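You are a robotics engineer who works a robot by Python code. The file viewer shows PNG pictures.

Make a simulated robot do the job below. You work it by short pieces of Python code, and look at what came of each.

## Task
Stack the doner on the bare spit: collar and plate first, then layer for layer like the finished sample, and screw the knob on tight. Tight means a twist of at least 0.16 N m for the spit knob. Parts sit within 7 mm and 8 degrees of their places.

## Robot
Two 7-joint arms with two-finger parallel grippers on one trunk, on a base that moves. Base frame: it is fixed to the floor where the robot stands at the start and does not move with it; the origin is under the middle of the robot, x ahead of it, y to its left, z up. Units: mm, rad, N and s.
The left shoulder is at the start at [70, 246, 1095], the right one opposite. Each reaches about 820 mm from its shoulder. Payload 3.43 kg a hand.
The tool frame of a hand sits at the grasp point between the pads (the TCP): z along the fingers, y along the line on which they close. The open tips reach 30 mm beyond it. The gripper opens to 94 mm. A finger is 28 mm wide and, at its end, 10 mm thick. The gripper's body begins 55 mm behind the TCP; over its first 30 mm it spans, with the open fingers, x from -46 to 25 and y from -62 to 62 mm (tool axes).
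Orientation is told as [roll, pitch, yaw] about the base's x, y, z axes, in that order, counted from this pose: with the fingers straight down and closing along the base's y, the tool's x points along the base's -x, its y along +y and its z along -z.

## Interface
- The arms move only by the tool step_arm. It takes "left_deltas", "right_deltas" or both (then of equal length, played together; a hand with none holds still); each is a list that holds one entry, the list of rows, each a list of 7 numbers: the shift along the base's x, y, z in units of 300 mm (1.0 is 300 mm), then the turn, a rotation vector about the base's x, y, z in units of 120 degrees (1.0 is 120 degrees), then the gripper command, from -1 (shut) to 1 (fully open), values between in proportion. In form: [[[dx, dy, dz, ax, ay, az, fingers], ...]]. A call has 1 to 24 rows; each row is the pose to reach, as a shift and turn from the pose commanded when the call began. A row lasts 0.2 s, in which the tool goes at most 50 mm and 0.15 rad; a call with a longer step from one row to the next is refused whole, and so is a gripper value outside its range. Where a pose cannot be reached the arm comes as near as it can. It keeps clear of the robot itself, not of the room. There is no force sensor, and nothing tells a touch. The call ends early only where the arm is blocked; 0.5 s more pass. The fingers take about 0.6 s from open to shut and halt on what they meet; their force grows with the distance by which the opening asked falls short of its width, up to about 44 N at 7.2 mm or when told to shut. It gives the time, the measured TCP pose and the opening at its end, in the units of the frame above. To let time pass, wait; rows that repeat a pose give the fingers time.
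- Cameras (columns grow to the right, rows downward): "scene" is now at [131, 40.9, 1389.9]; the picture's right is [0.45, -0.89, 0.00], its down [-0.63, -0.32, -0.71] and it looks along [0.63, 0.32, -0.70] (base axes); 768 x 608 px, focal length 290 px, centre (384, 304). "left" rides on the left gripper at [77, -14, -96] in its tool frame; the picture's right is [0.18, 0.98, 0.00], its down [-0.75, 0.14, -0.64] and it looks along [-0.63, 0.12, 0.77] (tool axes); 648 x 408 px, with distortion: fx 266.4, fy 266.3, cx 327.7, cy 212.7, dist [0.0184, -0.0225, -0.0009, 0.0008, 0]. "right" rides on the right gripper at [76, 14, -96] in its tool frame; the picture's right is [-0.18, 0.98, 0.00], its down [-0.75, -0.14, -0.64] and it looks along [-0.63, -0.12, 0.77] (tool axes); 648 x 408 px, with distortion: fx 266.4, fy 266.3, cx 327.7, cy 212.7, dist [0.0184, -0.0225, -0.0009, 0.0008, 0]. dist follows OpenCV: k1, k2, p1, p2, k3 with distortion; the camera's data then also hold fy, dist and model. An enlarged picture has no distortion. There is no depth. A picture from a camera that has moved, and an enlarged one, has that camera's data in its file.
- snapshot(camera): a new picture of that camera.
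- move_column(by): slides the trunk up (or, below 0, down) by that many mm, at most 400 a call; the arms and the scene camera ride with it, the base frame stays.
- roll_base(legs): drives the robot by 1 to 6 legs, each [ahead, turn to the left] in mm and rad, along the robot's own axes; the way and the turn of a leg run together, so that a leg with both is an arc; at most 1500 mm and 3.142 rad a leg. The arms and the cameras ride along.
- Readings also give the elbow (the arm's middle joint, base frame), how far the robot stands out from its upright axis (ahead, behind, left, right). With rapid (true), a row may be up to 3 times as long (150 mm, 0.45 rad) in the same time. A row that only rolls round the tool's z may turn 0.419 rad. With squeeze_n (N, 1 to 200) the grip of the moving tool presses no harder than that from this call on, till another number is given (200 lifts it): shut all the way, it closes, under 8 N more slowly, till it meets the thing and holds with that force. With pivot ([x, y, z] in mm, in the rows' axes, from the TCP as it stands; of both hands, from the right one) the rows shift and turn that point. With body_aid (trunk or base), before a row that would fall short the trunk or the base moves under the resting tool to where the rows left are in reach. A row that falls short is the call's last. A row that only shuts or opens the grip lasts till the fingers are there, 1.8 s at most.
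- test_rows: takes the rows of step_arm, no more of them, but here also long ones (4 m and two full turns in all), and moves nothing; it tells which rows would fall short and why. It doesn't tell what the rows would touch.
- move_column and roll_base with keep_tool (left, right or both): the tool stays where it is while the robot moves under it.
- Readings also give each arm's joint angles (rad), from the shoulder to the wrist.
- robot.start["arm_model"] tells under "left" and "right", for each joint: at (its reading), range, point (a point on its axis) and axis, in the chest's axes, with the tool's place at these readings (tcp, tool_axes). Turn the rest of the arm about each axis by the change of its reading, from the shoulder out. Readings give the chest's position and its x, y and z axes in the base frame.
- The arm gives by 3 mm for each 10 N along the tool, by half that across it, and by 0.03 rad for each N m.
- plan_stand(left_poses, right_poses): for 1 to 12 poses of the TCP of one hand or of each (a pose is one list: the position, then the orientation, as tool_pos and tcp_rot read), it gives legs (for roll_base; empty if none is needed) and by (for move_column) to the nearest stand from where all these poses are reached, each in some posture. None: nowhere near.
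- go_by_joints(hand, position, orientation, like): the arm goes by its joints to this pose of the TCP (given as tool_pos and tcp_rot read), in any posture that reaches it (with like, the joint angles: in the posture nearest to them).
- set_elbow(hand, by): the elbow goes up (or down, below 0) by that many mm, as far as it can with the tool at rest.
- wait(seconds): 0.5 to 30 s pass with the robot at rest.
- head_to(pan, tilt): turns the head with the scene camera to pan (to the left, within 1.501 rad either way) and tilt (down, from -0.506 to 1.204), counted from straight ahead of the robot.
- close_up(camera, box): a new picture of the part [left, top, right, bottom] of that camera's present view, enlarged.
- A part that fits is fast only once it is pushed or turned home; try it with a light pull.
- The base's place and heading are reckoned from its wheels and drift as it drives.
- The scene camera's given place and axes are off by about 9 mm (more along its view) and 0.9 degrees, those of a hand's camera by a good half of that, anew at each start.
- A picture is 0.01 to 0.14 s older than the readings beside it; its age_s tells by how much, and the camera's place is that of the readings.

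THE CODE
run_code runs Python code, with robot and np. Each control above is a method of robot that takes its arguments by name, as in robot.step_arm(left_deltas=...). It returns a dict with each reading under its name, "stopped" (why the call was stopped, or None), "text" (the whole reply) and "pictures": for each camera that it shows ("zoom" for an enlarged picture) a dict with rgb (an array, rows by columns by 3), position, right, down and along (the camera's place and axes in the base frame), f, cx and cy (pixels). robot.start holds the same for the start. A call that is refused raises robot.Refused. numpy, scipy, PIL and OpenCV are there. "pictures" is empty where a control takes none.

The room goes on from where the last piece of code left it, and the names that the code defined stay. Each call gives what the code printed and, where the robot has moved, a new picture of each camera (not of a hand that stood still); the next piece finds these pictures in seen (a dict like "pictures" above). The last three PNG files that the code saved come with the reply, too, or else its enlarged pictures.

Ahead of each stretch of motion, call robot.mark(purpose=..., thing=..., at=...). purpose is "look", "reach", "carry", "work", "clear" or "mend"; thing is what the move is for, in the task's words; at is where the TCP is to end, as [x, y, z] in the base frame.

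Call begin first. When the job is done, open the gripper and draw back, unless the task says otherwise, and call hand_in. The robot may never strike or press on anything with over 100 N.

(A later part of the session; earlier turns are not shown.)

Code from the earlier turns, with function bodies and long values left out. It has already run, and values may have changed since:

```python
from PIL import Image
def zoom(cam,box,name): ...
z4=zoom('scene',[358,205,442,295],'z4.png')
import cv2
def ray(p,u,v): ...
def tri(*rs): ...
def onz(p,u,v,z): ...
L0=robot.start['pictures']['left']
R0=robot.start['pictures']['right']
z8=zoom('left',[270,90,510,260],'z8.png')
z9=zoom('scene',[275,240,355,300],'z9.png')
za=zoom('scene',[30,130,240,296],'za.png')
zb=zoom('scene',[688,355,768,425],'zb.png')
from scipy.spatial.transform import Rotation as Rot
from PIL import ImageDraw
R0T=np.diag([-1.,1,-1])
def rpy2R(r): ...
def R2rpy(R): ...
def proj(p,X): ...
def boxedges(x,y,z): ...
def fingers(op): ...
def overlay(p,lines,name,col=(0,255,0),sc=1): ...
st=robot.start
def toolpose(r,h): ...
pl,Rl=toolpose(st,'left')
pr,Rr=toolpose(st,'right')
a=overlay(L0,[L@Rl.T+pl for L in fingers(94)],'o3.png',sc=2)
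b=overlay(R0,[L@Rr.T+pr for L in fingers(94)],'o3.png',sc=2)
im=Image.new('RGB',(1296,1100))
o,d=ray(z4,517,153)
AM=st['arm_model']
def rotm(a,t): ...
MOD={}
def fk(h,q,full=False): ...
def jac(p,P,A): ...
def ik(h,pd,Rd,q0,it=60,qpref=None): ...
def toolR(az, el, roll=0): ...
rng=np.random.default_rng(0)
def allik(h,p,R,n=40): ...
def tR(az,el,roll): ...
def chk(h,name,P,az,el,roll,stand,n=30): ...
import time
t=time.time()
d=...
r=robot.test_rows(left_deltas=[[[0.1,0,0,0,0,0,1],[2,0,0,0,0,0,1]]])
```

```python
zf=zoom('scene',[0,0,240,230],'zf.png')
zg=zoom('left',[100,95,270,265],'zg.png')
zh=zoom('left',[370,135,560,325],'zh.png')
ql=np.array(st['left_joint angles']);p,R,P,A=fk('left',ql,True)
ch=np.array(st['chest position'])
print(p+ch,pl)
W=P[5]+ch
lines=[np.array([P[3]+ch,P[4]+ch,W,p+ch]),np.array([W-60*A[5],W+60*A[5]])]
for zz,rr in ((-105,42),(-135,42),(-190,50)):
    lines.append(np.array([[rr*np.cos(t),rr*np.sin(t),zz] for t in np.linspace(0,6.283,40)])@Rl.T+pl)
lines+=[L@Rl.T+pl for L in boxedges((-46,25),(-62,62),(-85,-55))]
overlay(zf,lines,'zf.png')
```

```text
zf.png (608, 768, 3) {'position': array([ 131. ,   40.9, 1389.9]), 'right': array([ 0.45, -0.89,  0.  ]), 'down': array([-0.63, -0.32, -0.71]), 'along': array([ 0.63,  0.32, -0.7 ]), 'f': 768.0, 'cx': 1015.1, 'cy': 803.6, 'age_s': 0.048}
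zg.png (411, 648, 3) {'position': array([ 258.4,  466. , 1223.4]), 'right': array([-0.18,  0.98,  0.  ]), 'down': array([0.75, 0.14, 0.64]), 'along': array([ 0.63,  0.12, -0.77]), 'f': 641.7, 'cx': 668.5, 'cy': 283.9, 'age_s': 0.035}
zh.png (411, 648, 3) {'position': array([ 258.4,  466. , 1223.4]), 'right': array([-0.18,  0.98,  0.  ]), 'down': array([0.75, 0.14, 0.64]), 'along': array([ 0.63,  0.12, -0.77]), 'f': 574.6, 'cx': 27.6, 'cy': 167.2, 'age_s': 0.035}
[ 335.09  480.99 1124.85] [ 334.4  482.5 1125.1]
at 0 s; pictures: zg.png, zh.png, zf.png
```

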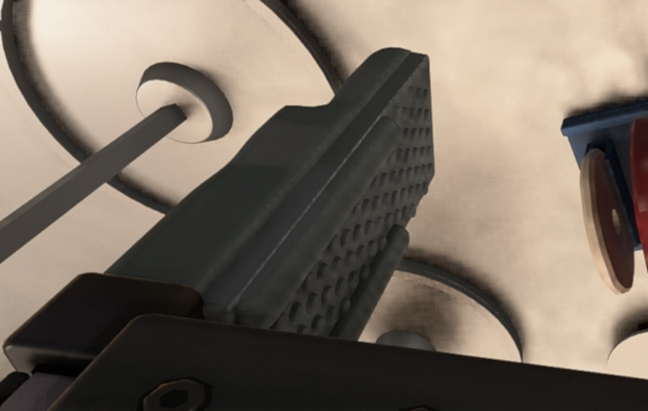

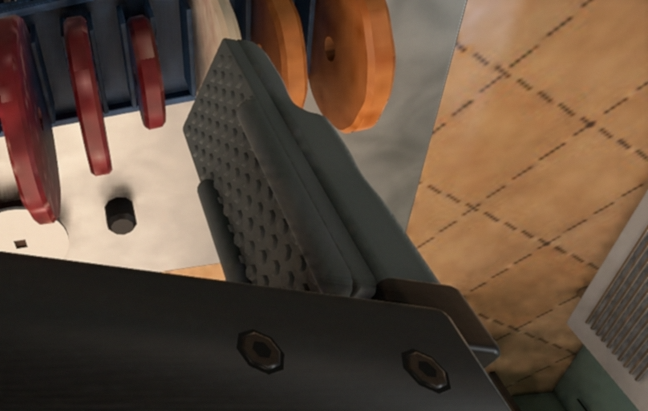

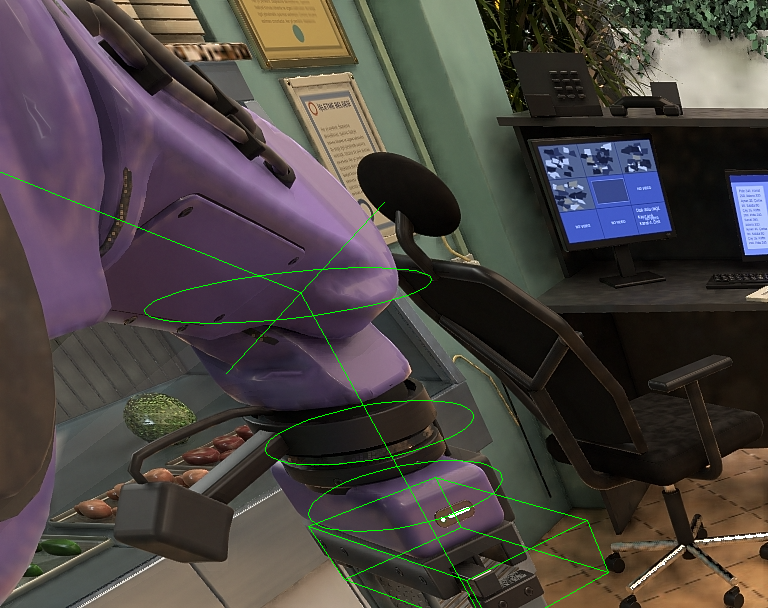

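```python
import pickle
def hires(cam,k=4,box=None):
    W,H=(768,608) if cam=='scene' else (648,408)
    if box is None: box=[0,0,W,H]
    tw,th=W/k,H/k
    m=1.0 if cam=='scene' else 0.92
    nx=int(np.ceil((box[2]-box[0])/(tw*m)-1e-6));ny=int(np.ceil((box[3]-box[1])/(th*m)-1e-6))
    xs=np.linspace(box[0],box[2]-tw,nx) if nx>1 else [np.clip((box[0]+box[2]-tw)/2,0,W-tw)]
    ys=np.linspace(box[1],box[3]-th,ny) if ny>1 else [np.clip((box[1]+box[3]-th)/2,0,H-th)]
    f0,cx0,cy0=(290.5,384,304) if cam=='scene' else (266.4,327.7,212.7)
    out=dict(f=f0*k,cx=(cx0-box[0])*k,cy=(cy0-box[1])*k,cam=cam)
    img=np.zeros((int((box[3]-box[1])*k),int((box[2]-box[0])*k),3),np.uint8)
    for y in ys:
        for x in xs:
            p=robot.close_up(camera=cam,box=[float(x),float(y),float(x+tw),float(y+th)])['pictures']['zoom']
            s=out['f']/p['f']
            M=np.array([[s,0,out['cx']-s*p['cx']+0.5*s-0.5],[0,s,out['cy']-s*p['cy']+0.5*s-0.5]])
            w=cv2.warpAffine(p['rgb'],M,img.shape[1::-1],flags=cv2.INTER_LINEAR,borderMode=cv2.BORDER_REPLICATE)
            mk=cv2.warpAffine(np.ones(p['rgb'].shape[:2],np.uint8),M,img.shape[1::-1],flags=cv2.INTER_NEAREST)>0
            img[mk]=w[mk]
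    for kk in ('position','right','down','along'): out[kk]=np.array(p[kk],float)
    out['rgb']=img
    return out
t=time.time()
V={}
V['S0']=hires('scene',4);V['L0']=hires('left',3);V['R0']=hires('right',3)
RD={'0':{k:v for k,v in st.items() if k not in('pictures','arm_model')}}
print(time.time()-t)
def crop(p,box,sc=1):
    x0,y0,x1,y1=[int(b) for b in box]
    q={k:v for k,v in p.items()}
    im=np.array(Image.fromarray(p['rgb']).crop((x0,y0,x1,y1)))
    if sc!=1: im=cv2.resize(im,None,fx=sc,fy=sc,interpolation=cv2.INTER_CUBIC)
    q['rgb']=im;q['f']=p['f']*sc;q['cx']=(p['cx']-x0)*sc;q['cy']=(p['cy']-y0)*sc
    if 'fy' in p: q['fy']=p['fy']*sc
    return q
def save(p,name): Image.fromarray(p['rgb']).save(name)
save(V['L0'],'a.png');save(V['R0'],'b.png');save(crop(V['S0'],[400,560,2800,2100],0.8),'c.png')
```

```text
32.6704158782959
at 0 s; pictures: a.png, b.png, c.png
```

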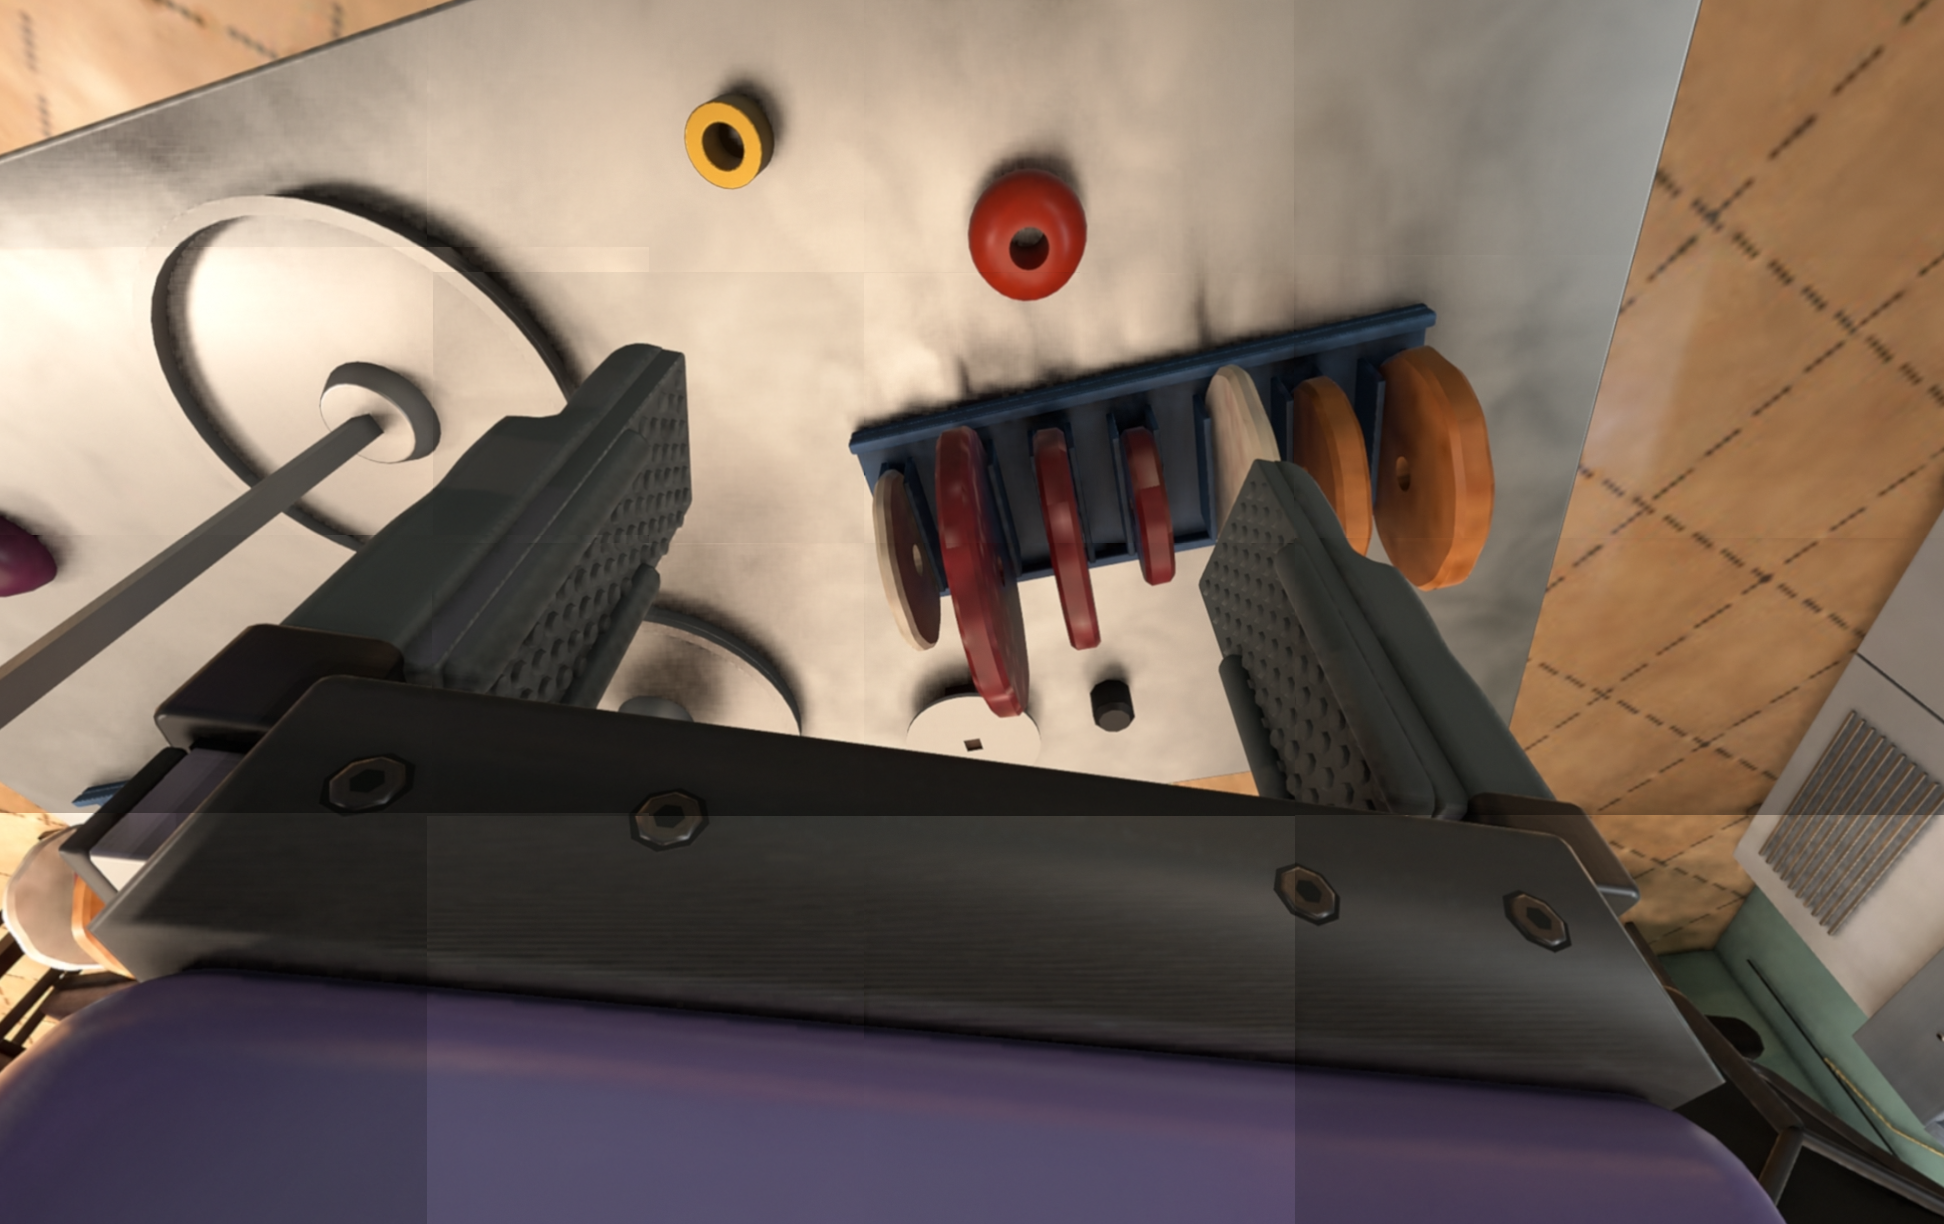

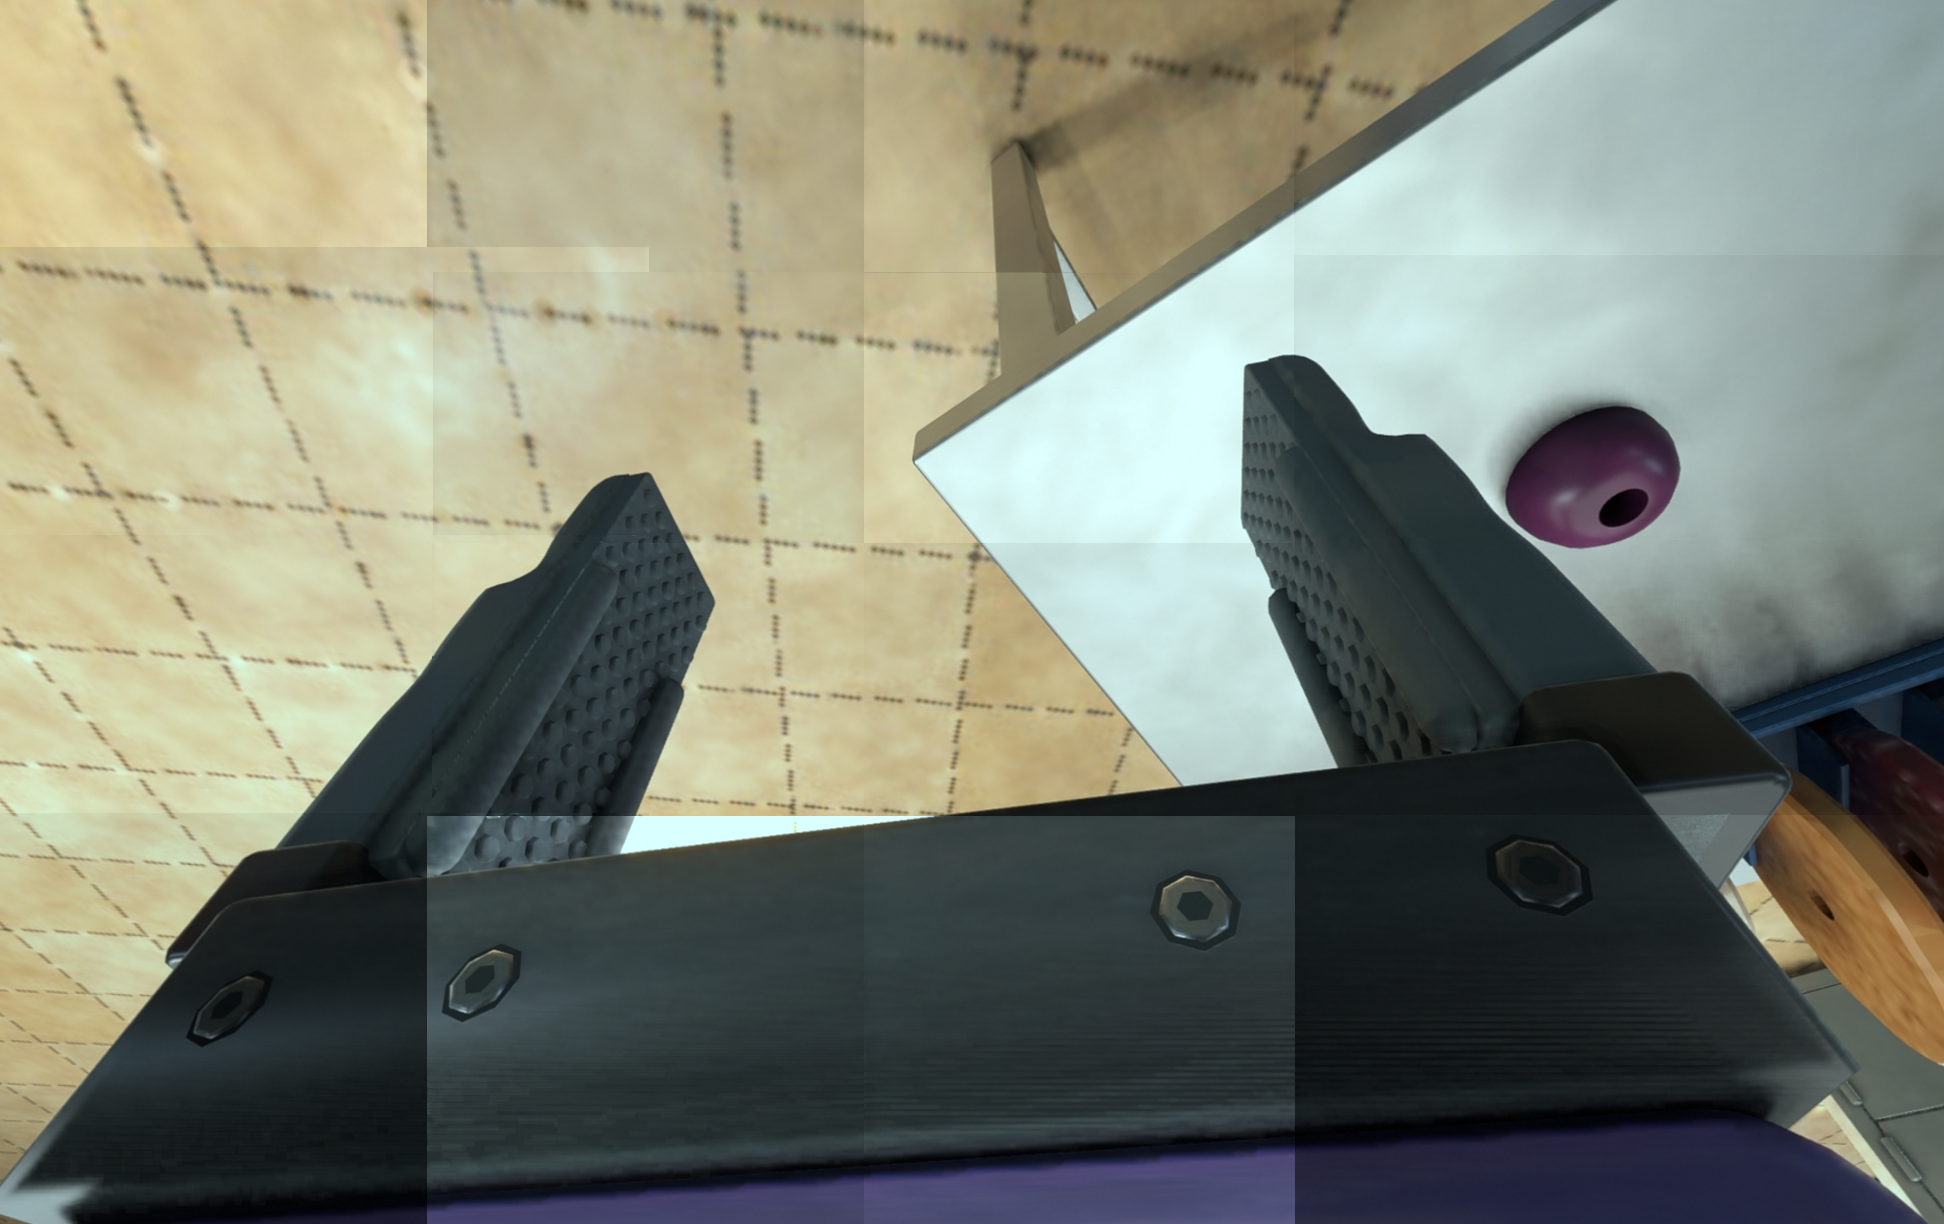

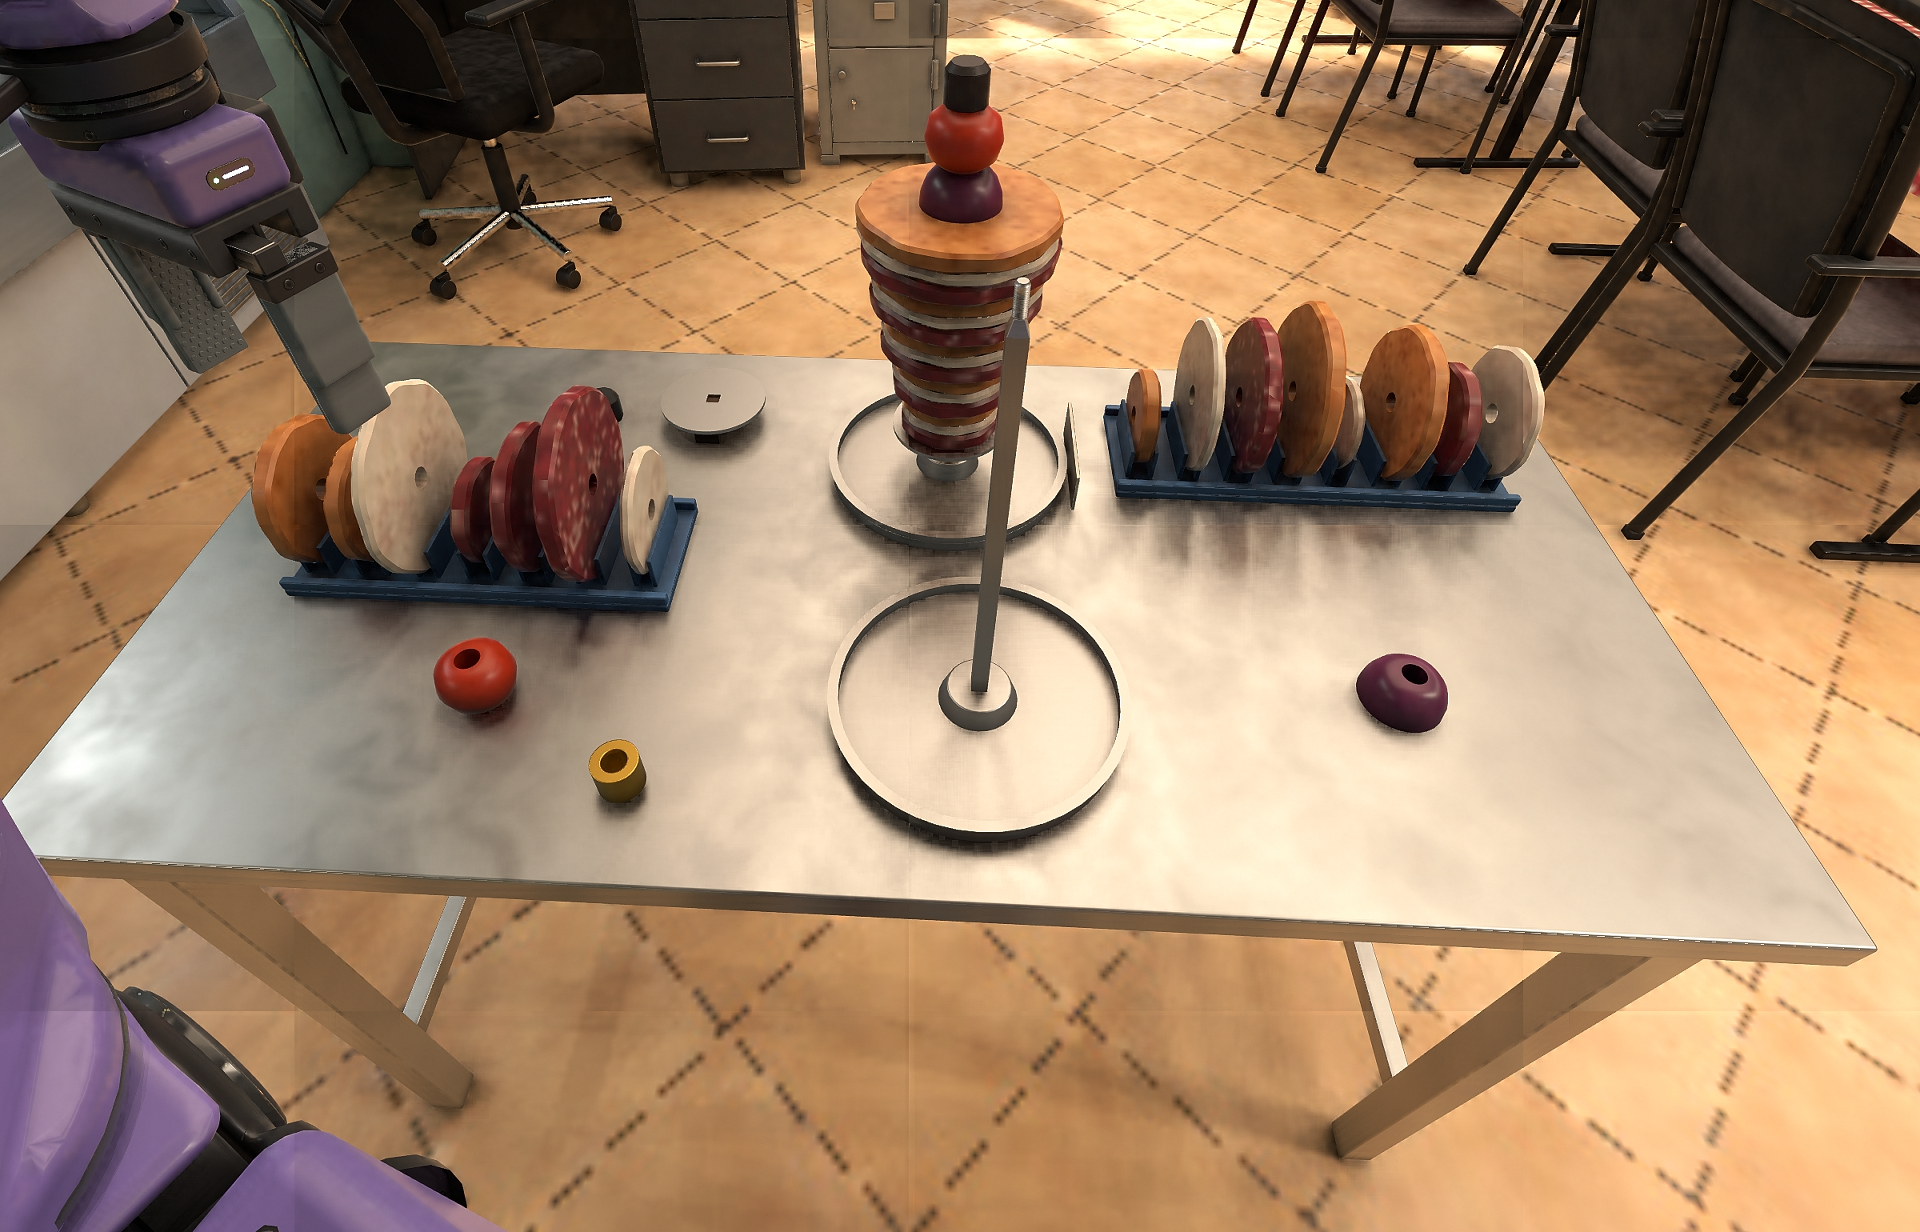

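```python
robot.mark(purpose="reach",thing="collar (take the stand square to the table)",at=[182,593,1125])
r=robot.roll_base(legs=[[75,0.415]]);print(r['text'])
r=robot.head_to(pan=0.0,tilt=0.782);print(r['text'])
RD['1']={k:v for k,v in r.items() if k!='pictures'}
```

```text
time_s: 2.0
left_tool_pos: [184.5, 590.3, 1126.0]
left_tcp_rot: [0.0, -0.001, 0.415]
left_opening: 94.0
left_joint angles: [2.962, -0.19, -0.902, 1.878, 0.726, -1.559, -0.503]
left_elbow: [110.5, 267.2, 1375.9]
right_tool_pos: [701.3, -109.2, 1013.7]
right_tcp_rot: [0.001, 0.0, 0.415]
right_opening: 94.0
right_joint angles: [2.672, 0.173, -0.187, 1.567, 0.278, -1.272, 0.145]
right_elbow: [398.4, -173.6, 1335.3]
trunk travel left (down, up): [-675.0, 165.0]
robot x, y, heading: [70.7, 16.6, 0.414]
stands out: [575.0, 272.0, 543.0, 429.0]
chest position: [71.1, 15.4, 1094.3]
chest axes: [[0.9152, 0.4031, -0.0007], [-0.4031, 0.9152, -0.0005], [0.0005, 0.0008, 1.0]]
head pan, tilt: [0.468, 0.782]
time_s: 3.3
left_tool_pos: [184.0, 590.1, 1126.4]
left_tcp_rot: [0.0, -0.001, 0.415]
left_opening: 94.0
left_joint angles: [2.962, -0.19, -0.902, 1.878, 0.726, -1.559, -0.503]
left_elbow: [110.5, 267.2, 1375.9]
right_tool_pos: [701.8, -108.6, 1014.5]
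right_tcp_rot: [0.001, 0.0, 0.415]
right_opening: 94.0
right_joint angles: [2.672, 0.173, -0.187, 1.567, 0.278, -1.274, 0.145]
right_elbow: [398.4, -173.6, 1335.3]
trunk travel left (down, up): [-675.0, 165.0]
robot x, y, heading: [70.7, 16.6, 0.414]
stands out: [574.0, 272.0, 543.0, 430.0]
chest position: [71.4, 15.7, 1095.0]
chest axes: [[0.9151, 0.4032, -0.0001], [-0.4032, 0.9151, 0.0], [0.0001, 0.0, 1.0]]
head pan, tilt: [0.002, 0.782]
at 3 s; pictures: scene, right, left
```

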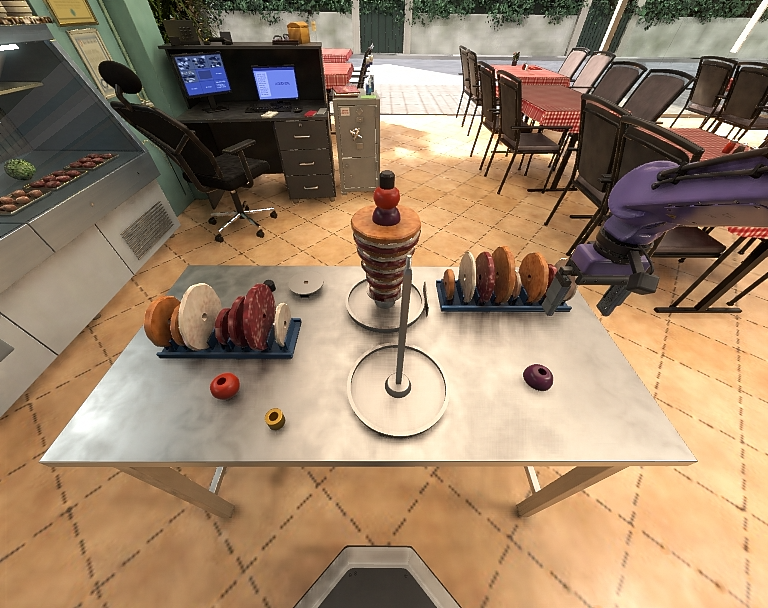

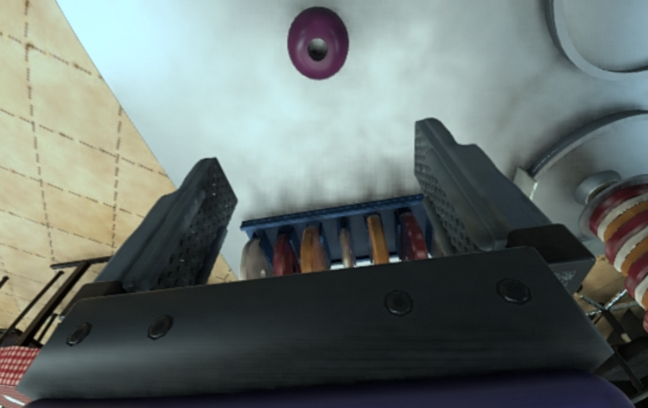

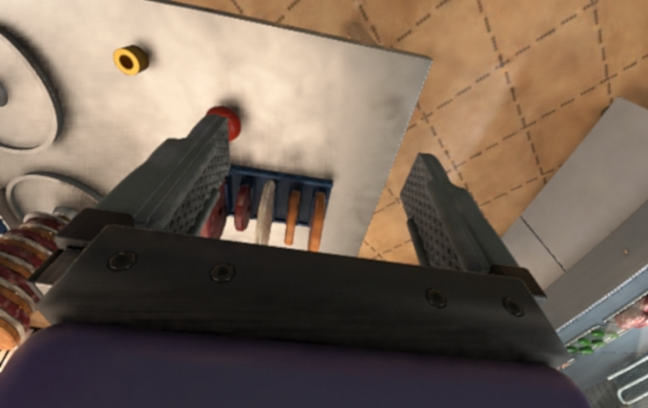

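```python
V['S1']=hires('scene',4);V['L1']=hires('left',3);V['R1']=hires('right',3)
for k in ('S1','L1','R1'): print(k,{a:b for a,b in V[k].items() if a!='rgb'})
save(crop(V['L1'],[0,0,1944,900]),'a.png');save(crop(V['R1'],[0,0,1944,1000]),'b.png');save(crop(V['S1'],[100,640,1800,2120],1),'c.png')
```

```text
S1 {'f': 1162.0, 'cx': 1536, 'cy': 1216, 'cam': 'scene', 'position': array([ 200. ,   71.7, 1389.9]), 'right': array([ 0.41, -0.91,  0.  ]), 'down': array([-0.64, -0.29, -0.71]), 'along': array([ 0.65,  0.29, -0.7 ])}
L1 {'f': 799.1999999999999, 'cx': 983.0999999999999, 'cy': 638.0999999999999, 'cam': 'left', 'position': array([ 119.7,  546.8, 1224.3]), 'right': array([-0.57,  0.82,  0.  ]), 'down': array([0.63, 0.43, 0.64]), 'along': array([ 0.53,  0.36, -0.77])}
R1 {'f': 799.1999999999999, 'cx': 983.0999999999999, 'cy': 638.0999999999999, 'cam': 'right', 'position': array([ 626. , -126.9, 1111.7]), 'right': array([-0.23,  0.97, -0.  ]), 'down': array([0.75, 0.17, 0.64]), 'along': array([ 0.62,  0.15, -0.77])}
at 3 s; pictures: a.png, b.png, c.png
```

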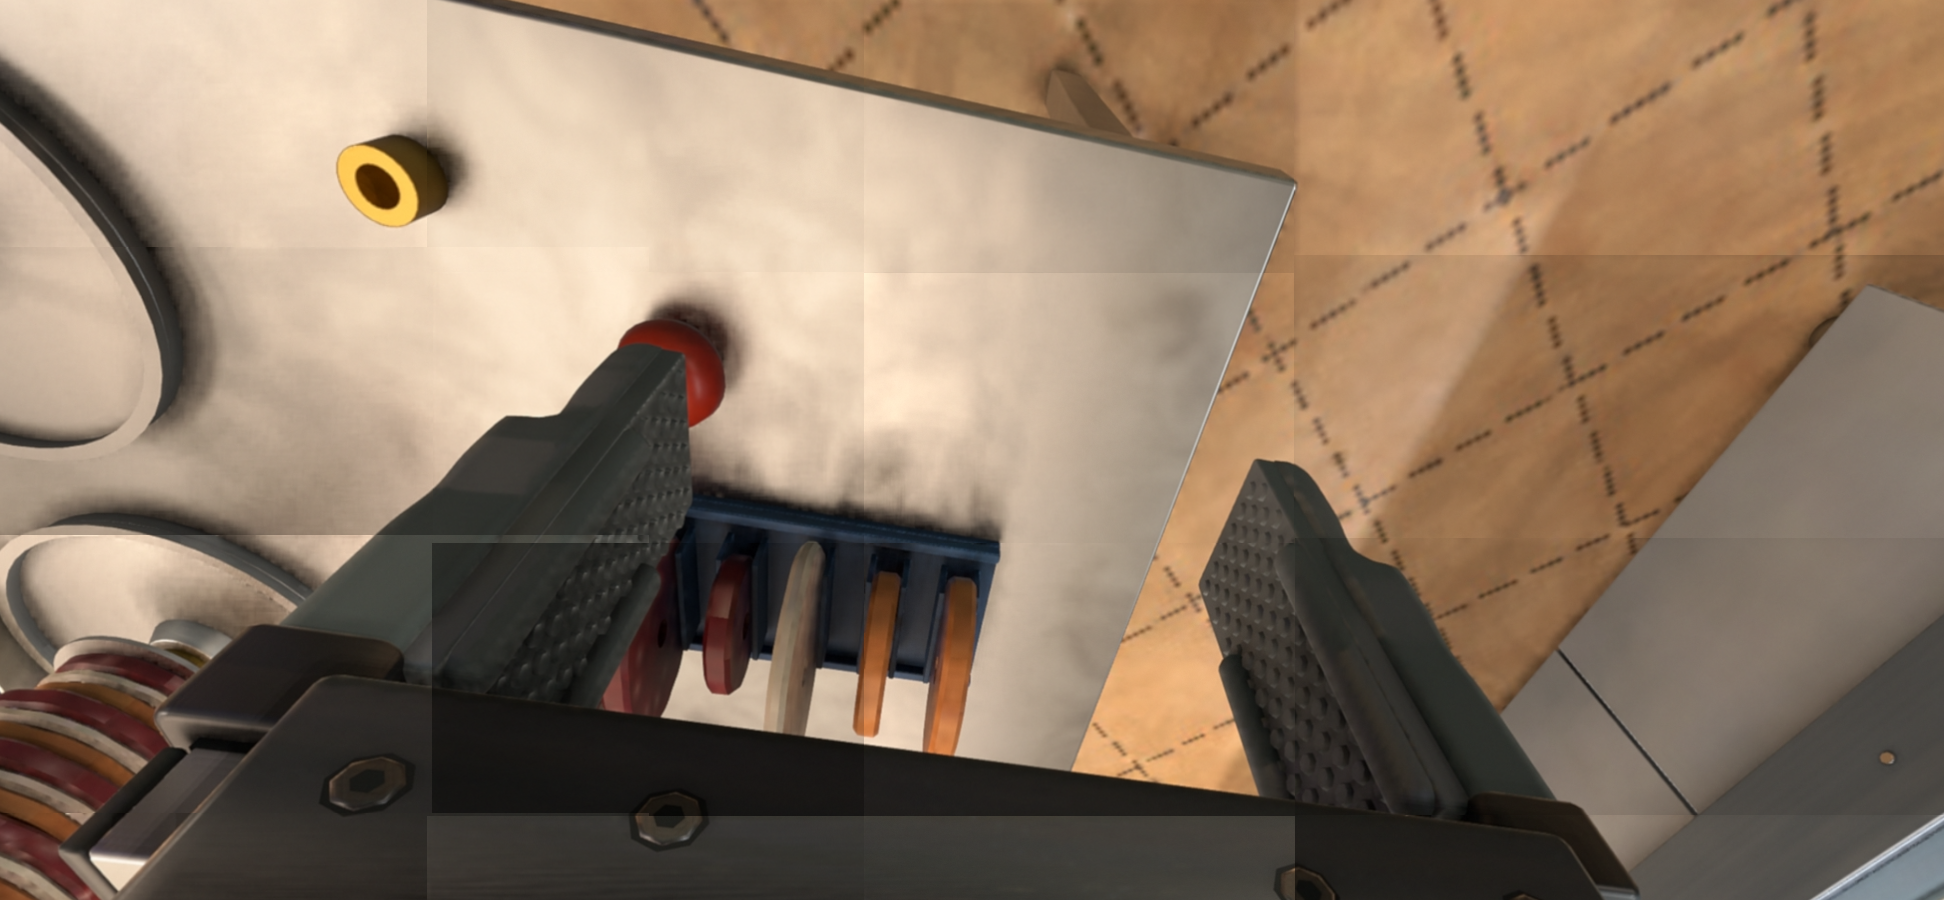

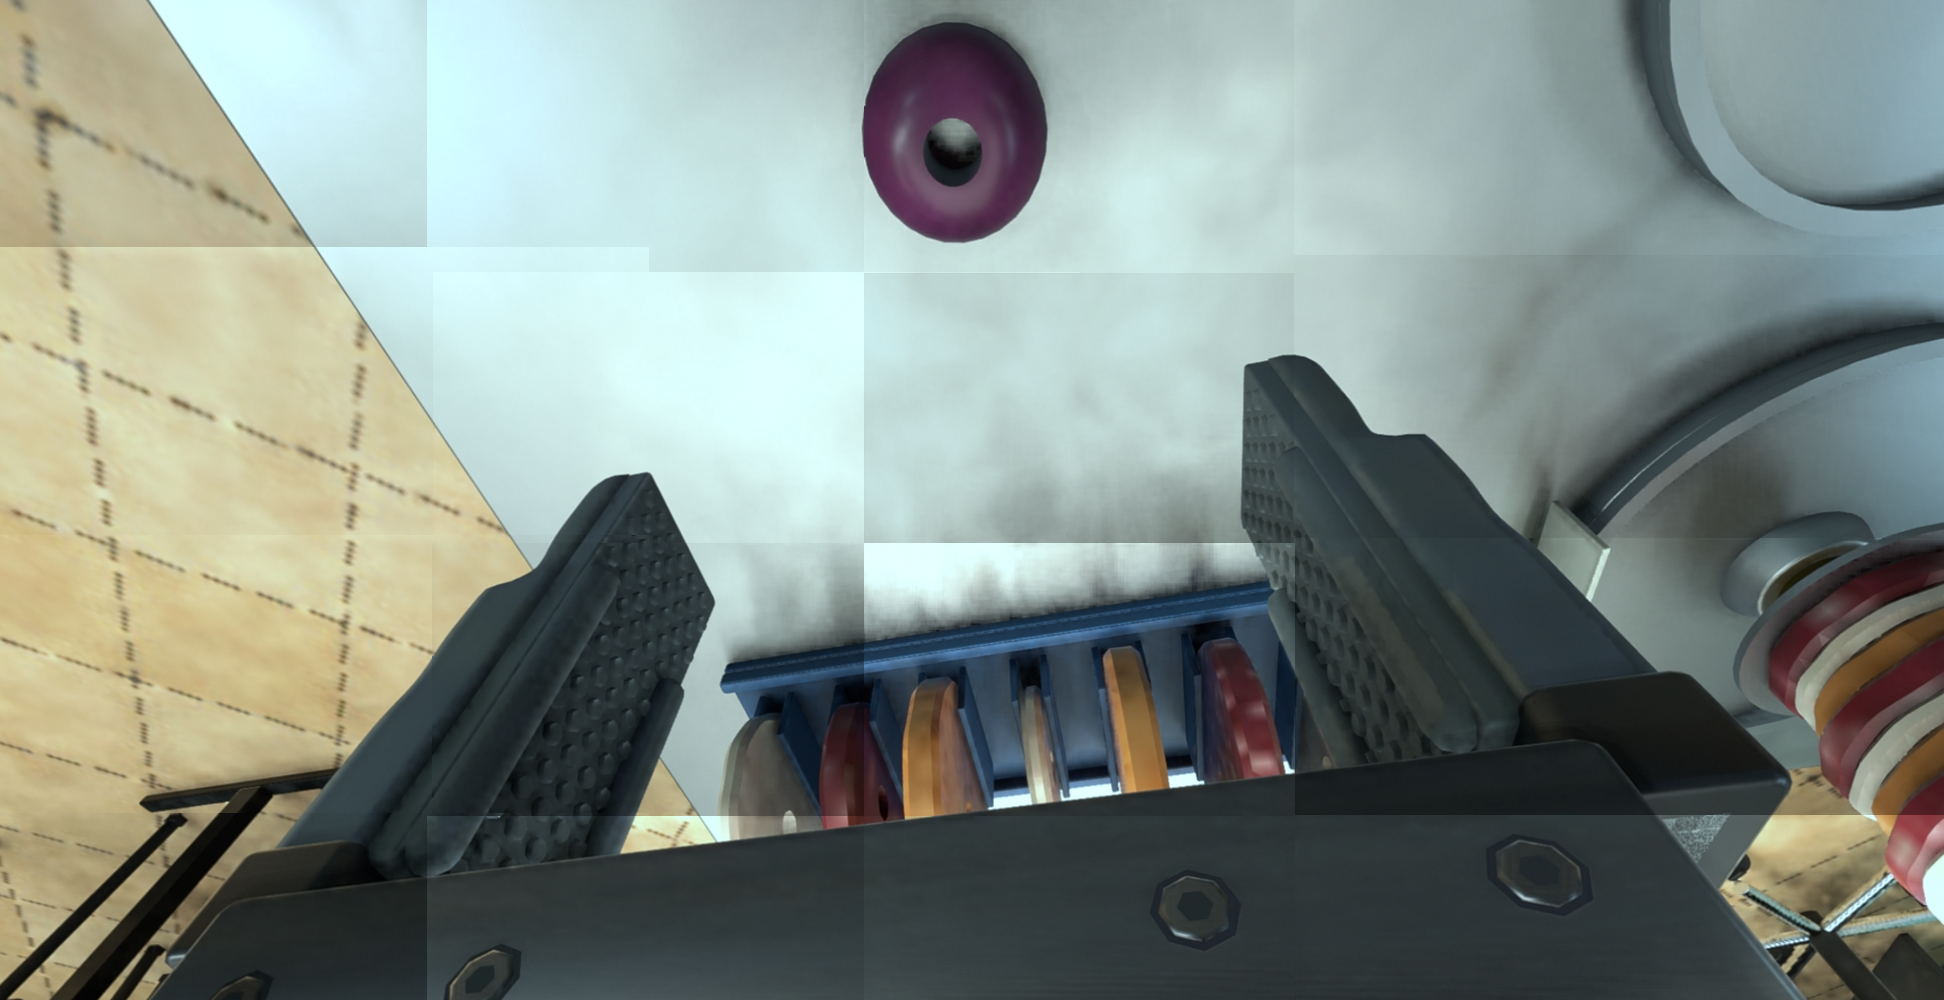

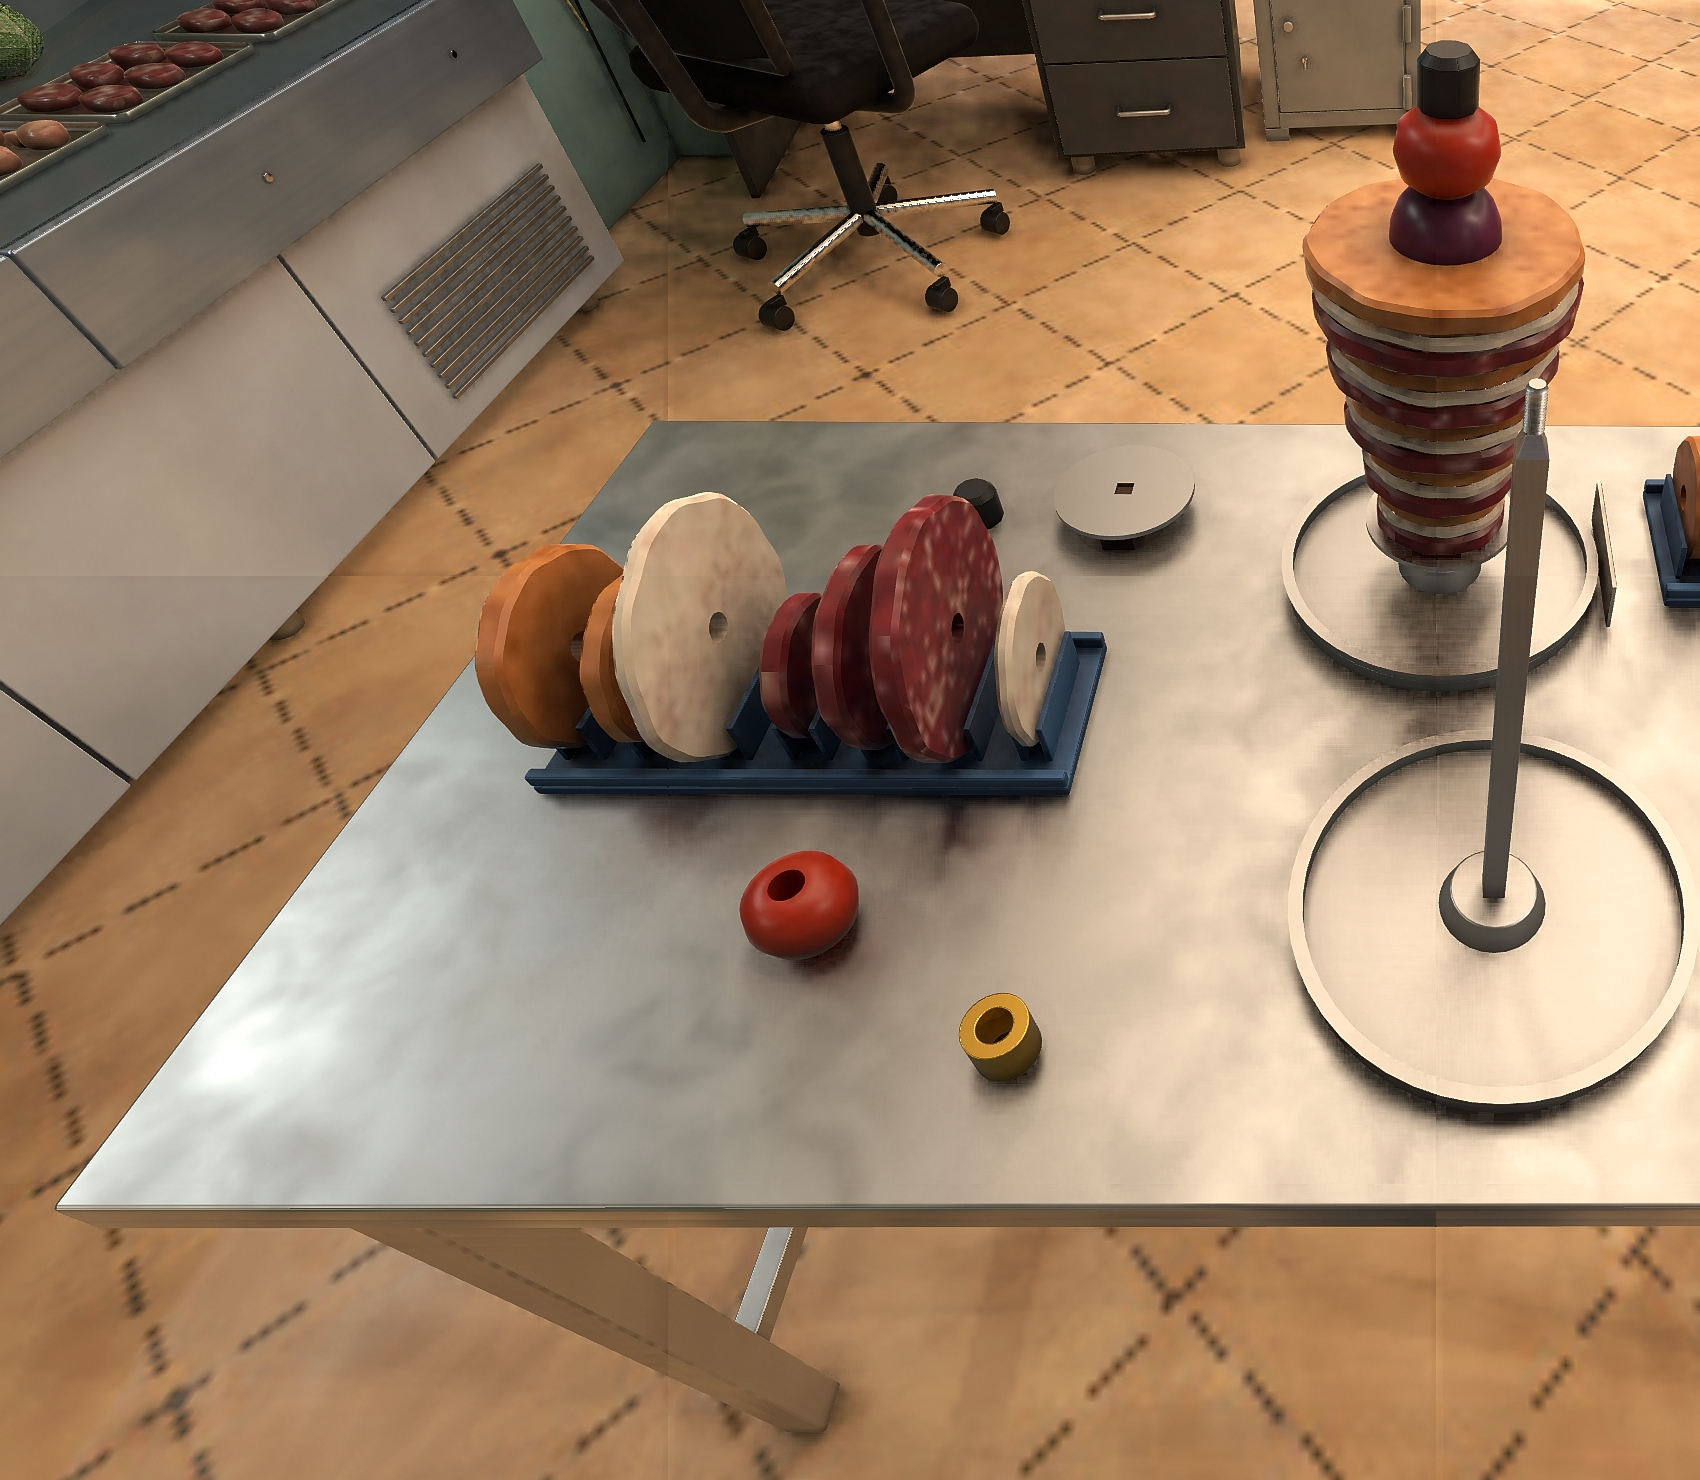

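```python
save(crop(V['S1'],[1500,800,2900,2120],1),'d.png')
```

```text
at 3 s; pictures: d.png
```

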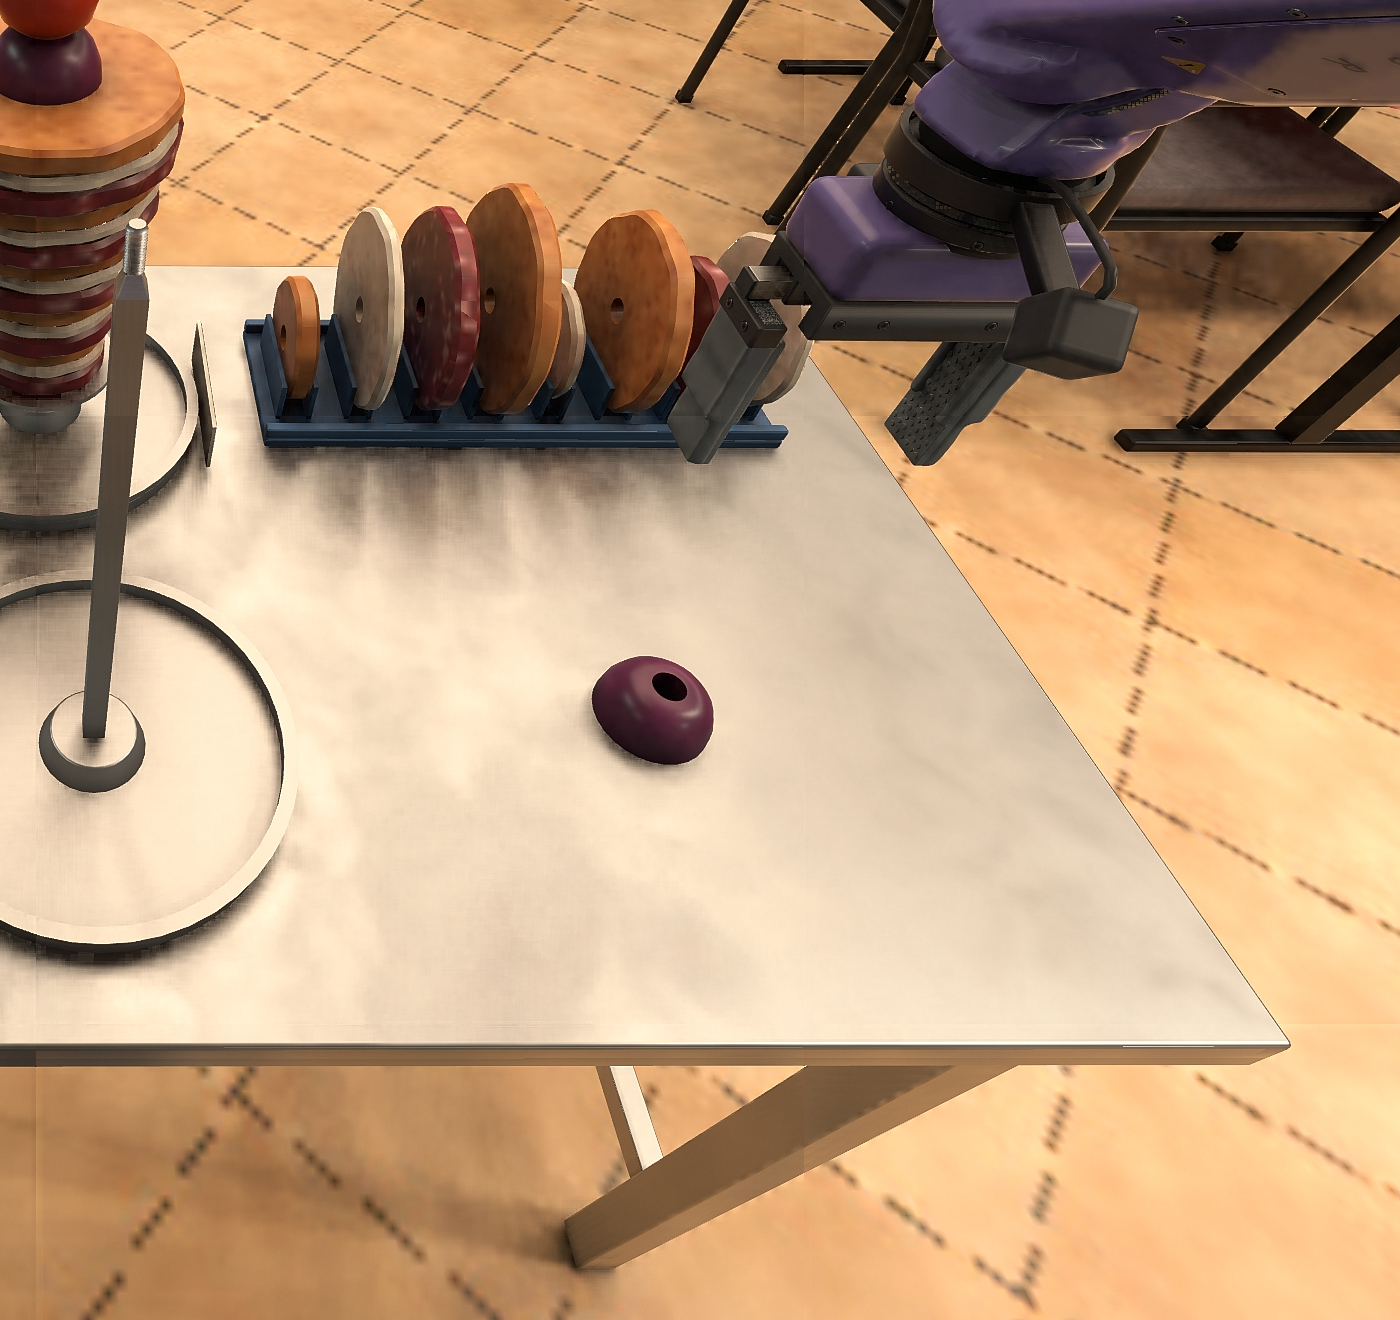

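```python
OBS=[]  # view, name, u, v, sigma
def add(view,d,off=(0,0),sc=1,sig=1.5):
    for n,uv in d.items():
        OBS[:]=[o for o in OBS if not(o[0]==view and o[1]==n)]
        OBS.append([view,n,uv[0]/sc+off[0],uv[1]/sc+off[1],uv[2] if len(uv)>2 else sig])
add('L0',dict(collar=(723,146),tomato=(1028.5,248),hub=(367,422,3),plate=(974,744.5),knob=(1114.5,718.5),oL1=(1403,473),
  T_s1=(367,783),T_s2=(668,819),T_s3=(1307,894),T_s4=(1538,921),T_tipmp=(685,353),T_tipmm=(692,497),T_tippp=(1256,460),T_tippm=(1200,585)))
add('R0',dict(tNR=(914,460),onion=(1623.5,507),T_s1=(229,1008),T_s2=(482,982),T_s3=(1195,909),T_s4=(1539,874),T_tipmp=(649,473),T_tipmm=(714,603),T_tippp=(1246,366),T_tippm=(1243,524)))
add('S0',dict(collar=(613.5,761),tomato=(467,659),onion=(1414.5,674),tNR=(1876,948),plate=(713,398),tip=(1022.5,282),hub=(979,685),wL=(421,476),rL=(593,483),wsL=(651,509),sknob=(968,64),
  oR2=(1391,402),oR1=(1292,390),rR=(1239,395),wR=(1190,394),wR2=(1492,412)),off=(400,560),sc=0.8)
add('S1',dict(collar=(994,1025),tomato=(786,885),tNL=(56,1208),tFL=(653,421),plate=(1124,488),tip=(1537,384),hub=(1494.5,888),knob=(974,488),wL=(718,626),rL=(958,626),wsL=(1041,655),sknob=(1449,51)),off=(100,640))
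add('S1',dict(onion=(669.5,687),tNR=(1290,1046),oR2=(617,310),oR1=(490,300),rR=(420,310),wR=(360,309),TR_s4=(839.5,325),TR_s3=(884,325),TR_s2=(991.5,326)),off=(1500,800))
add('L1',dict(collar=(378,186),tNL=(1296,185)))
add('R1',dict(onion=(952.5,152)))
def sheet(obs,name,half=24,sc=4,cols=8):
    n=len(obs);rows=(n+cols-1)//cols;w=2*half*sc
    im=Image.new('RGB',(cols*w,rows*w))
    for i,o in enumerate(obs):
        x0,y0=int(round(o[2]))-half,int(round(o[3]))-half
        c=Image.fromarray(V[o[0]]['rgb']).crop((x0,y0,x0+2*half,y0+2*half))
        a=np.array(c).astype(float);lo,hi=np.percentile(a,[1,99.5]);c=Image.fromarray(np.clip((a-lo)/(hi-lo+1)*255,0,255).astype(np.uint8)).resize((w,w),Image.BICUBIC)
        d=ImageDraw.Draw(c);u,v=(o[2]-x0)*sc,(o[3]-y0)*sc
        d.line([u-7,v,u+7,v],fill=(0,255,0));d.line([u,v-7,u,v+7],fill=(0,255,0));d.text((2,2),o[0]+' '+o[1],fill=(0,255,255))
        im.paste(c,((i%cols)*w,(i//cols)*w))
    im.save(name)
sheet(OBS,'a.png',half=26,sc=3,cols=10)
save(crop(V['S1'],[2120,940,2700,1290],2.2),'b.png')
save(crop(V['S0'],[380,620,950,1130],2),'c.png')
```

```text
at 3 s; pictures: a.png, b.png, c.png
```

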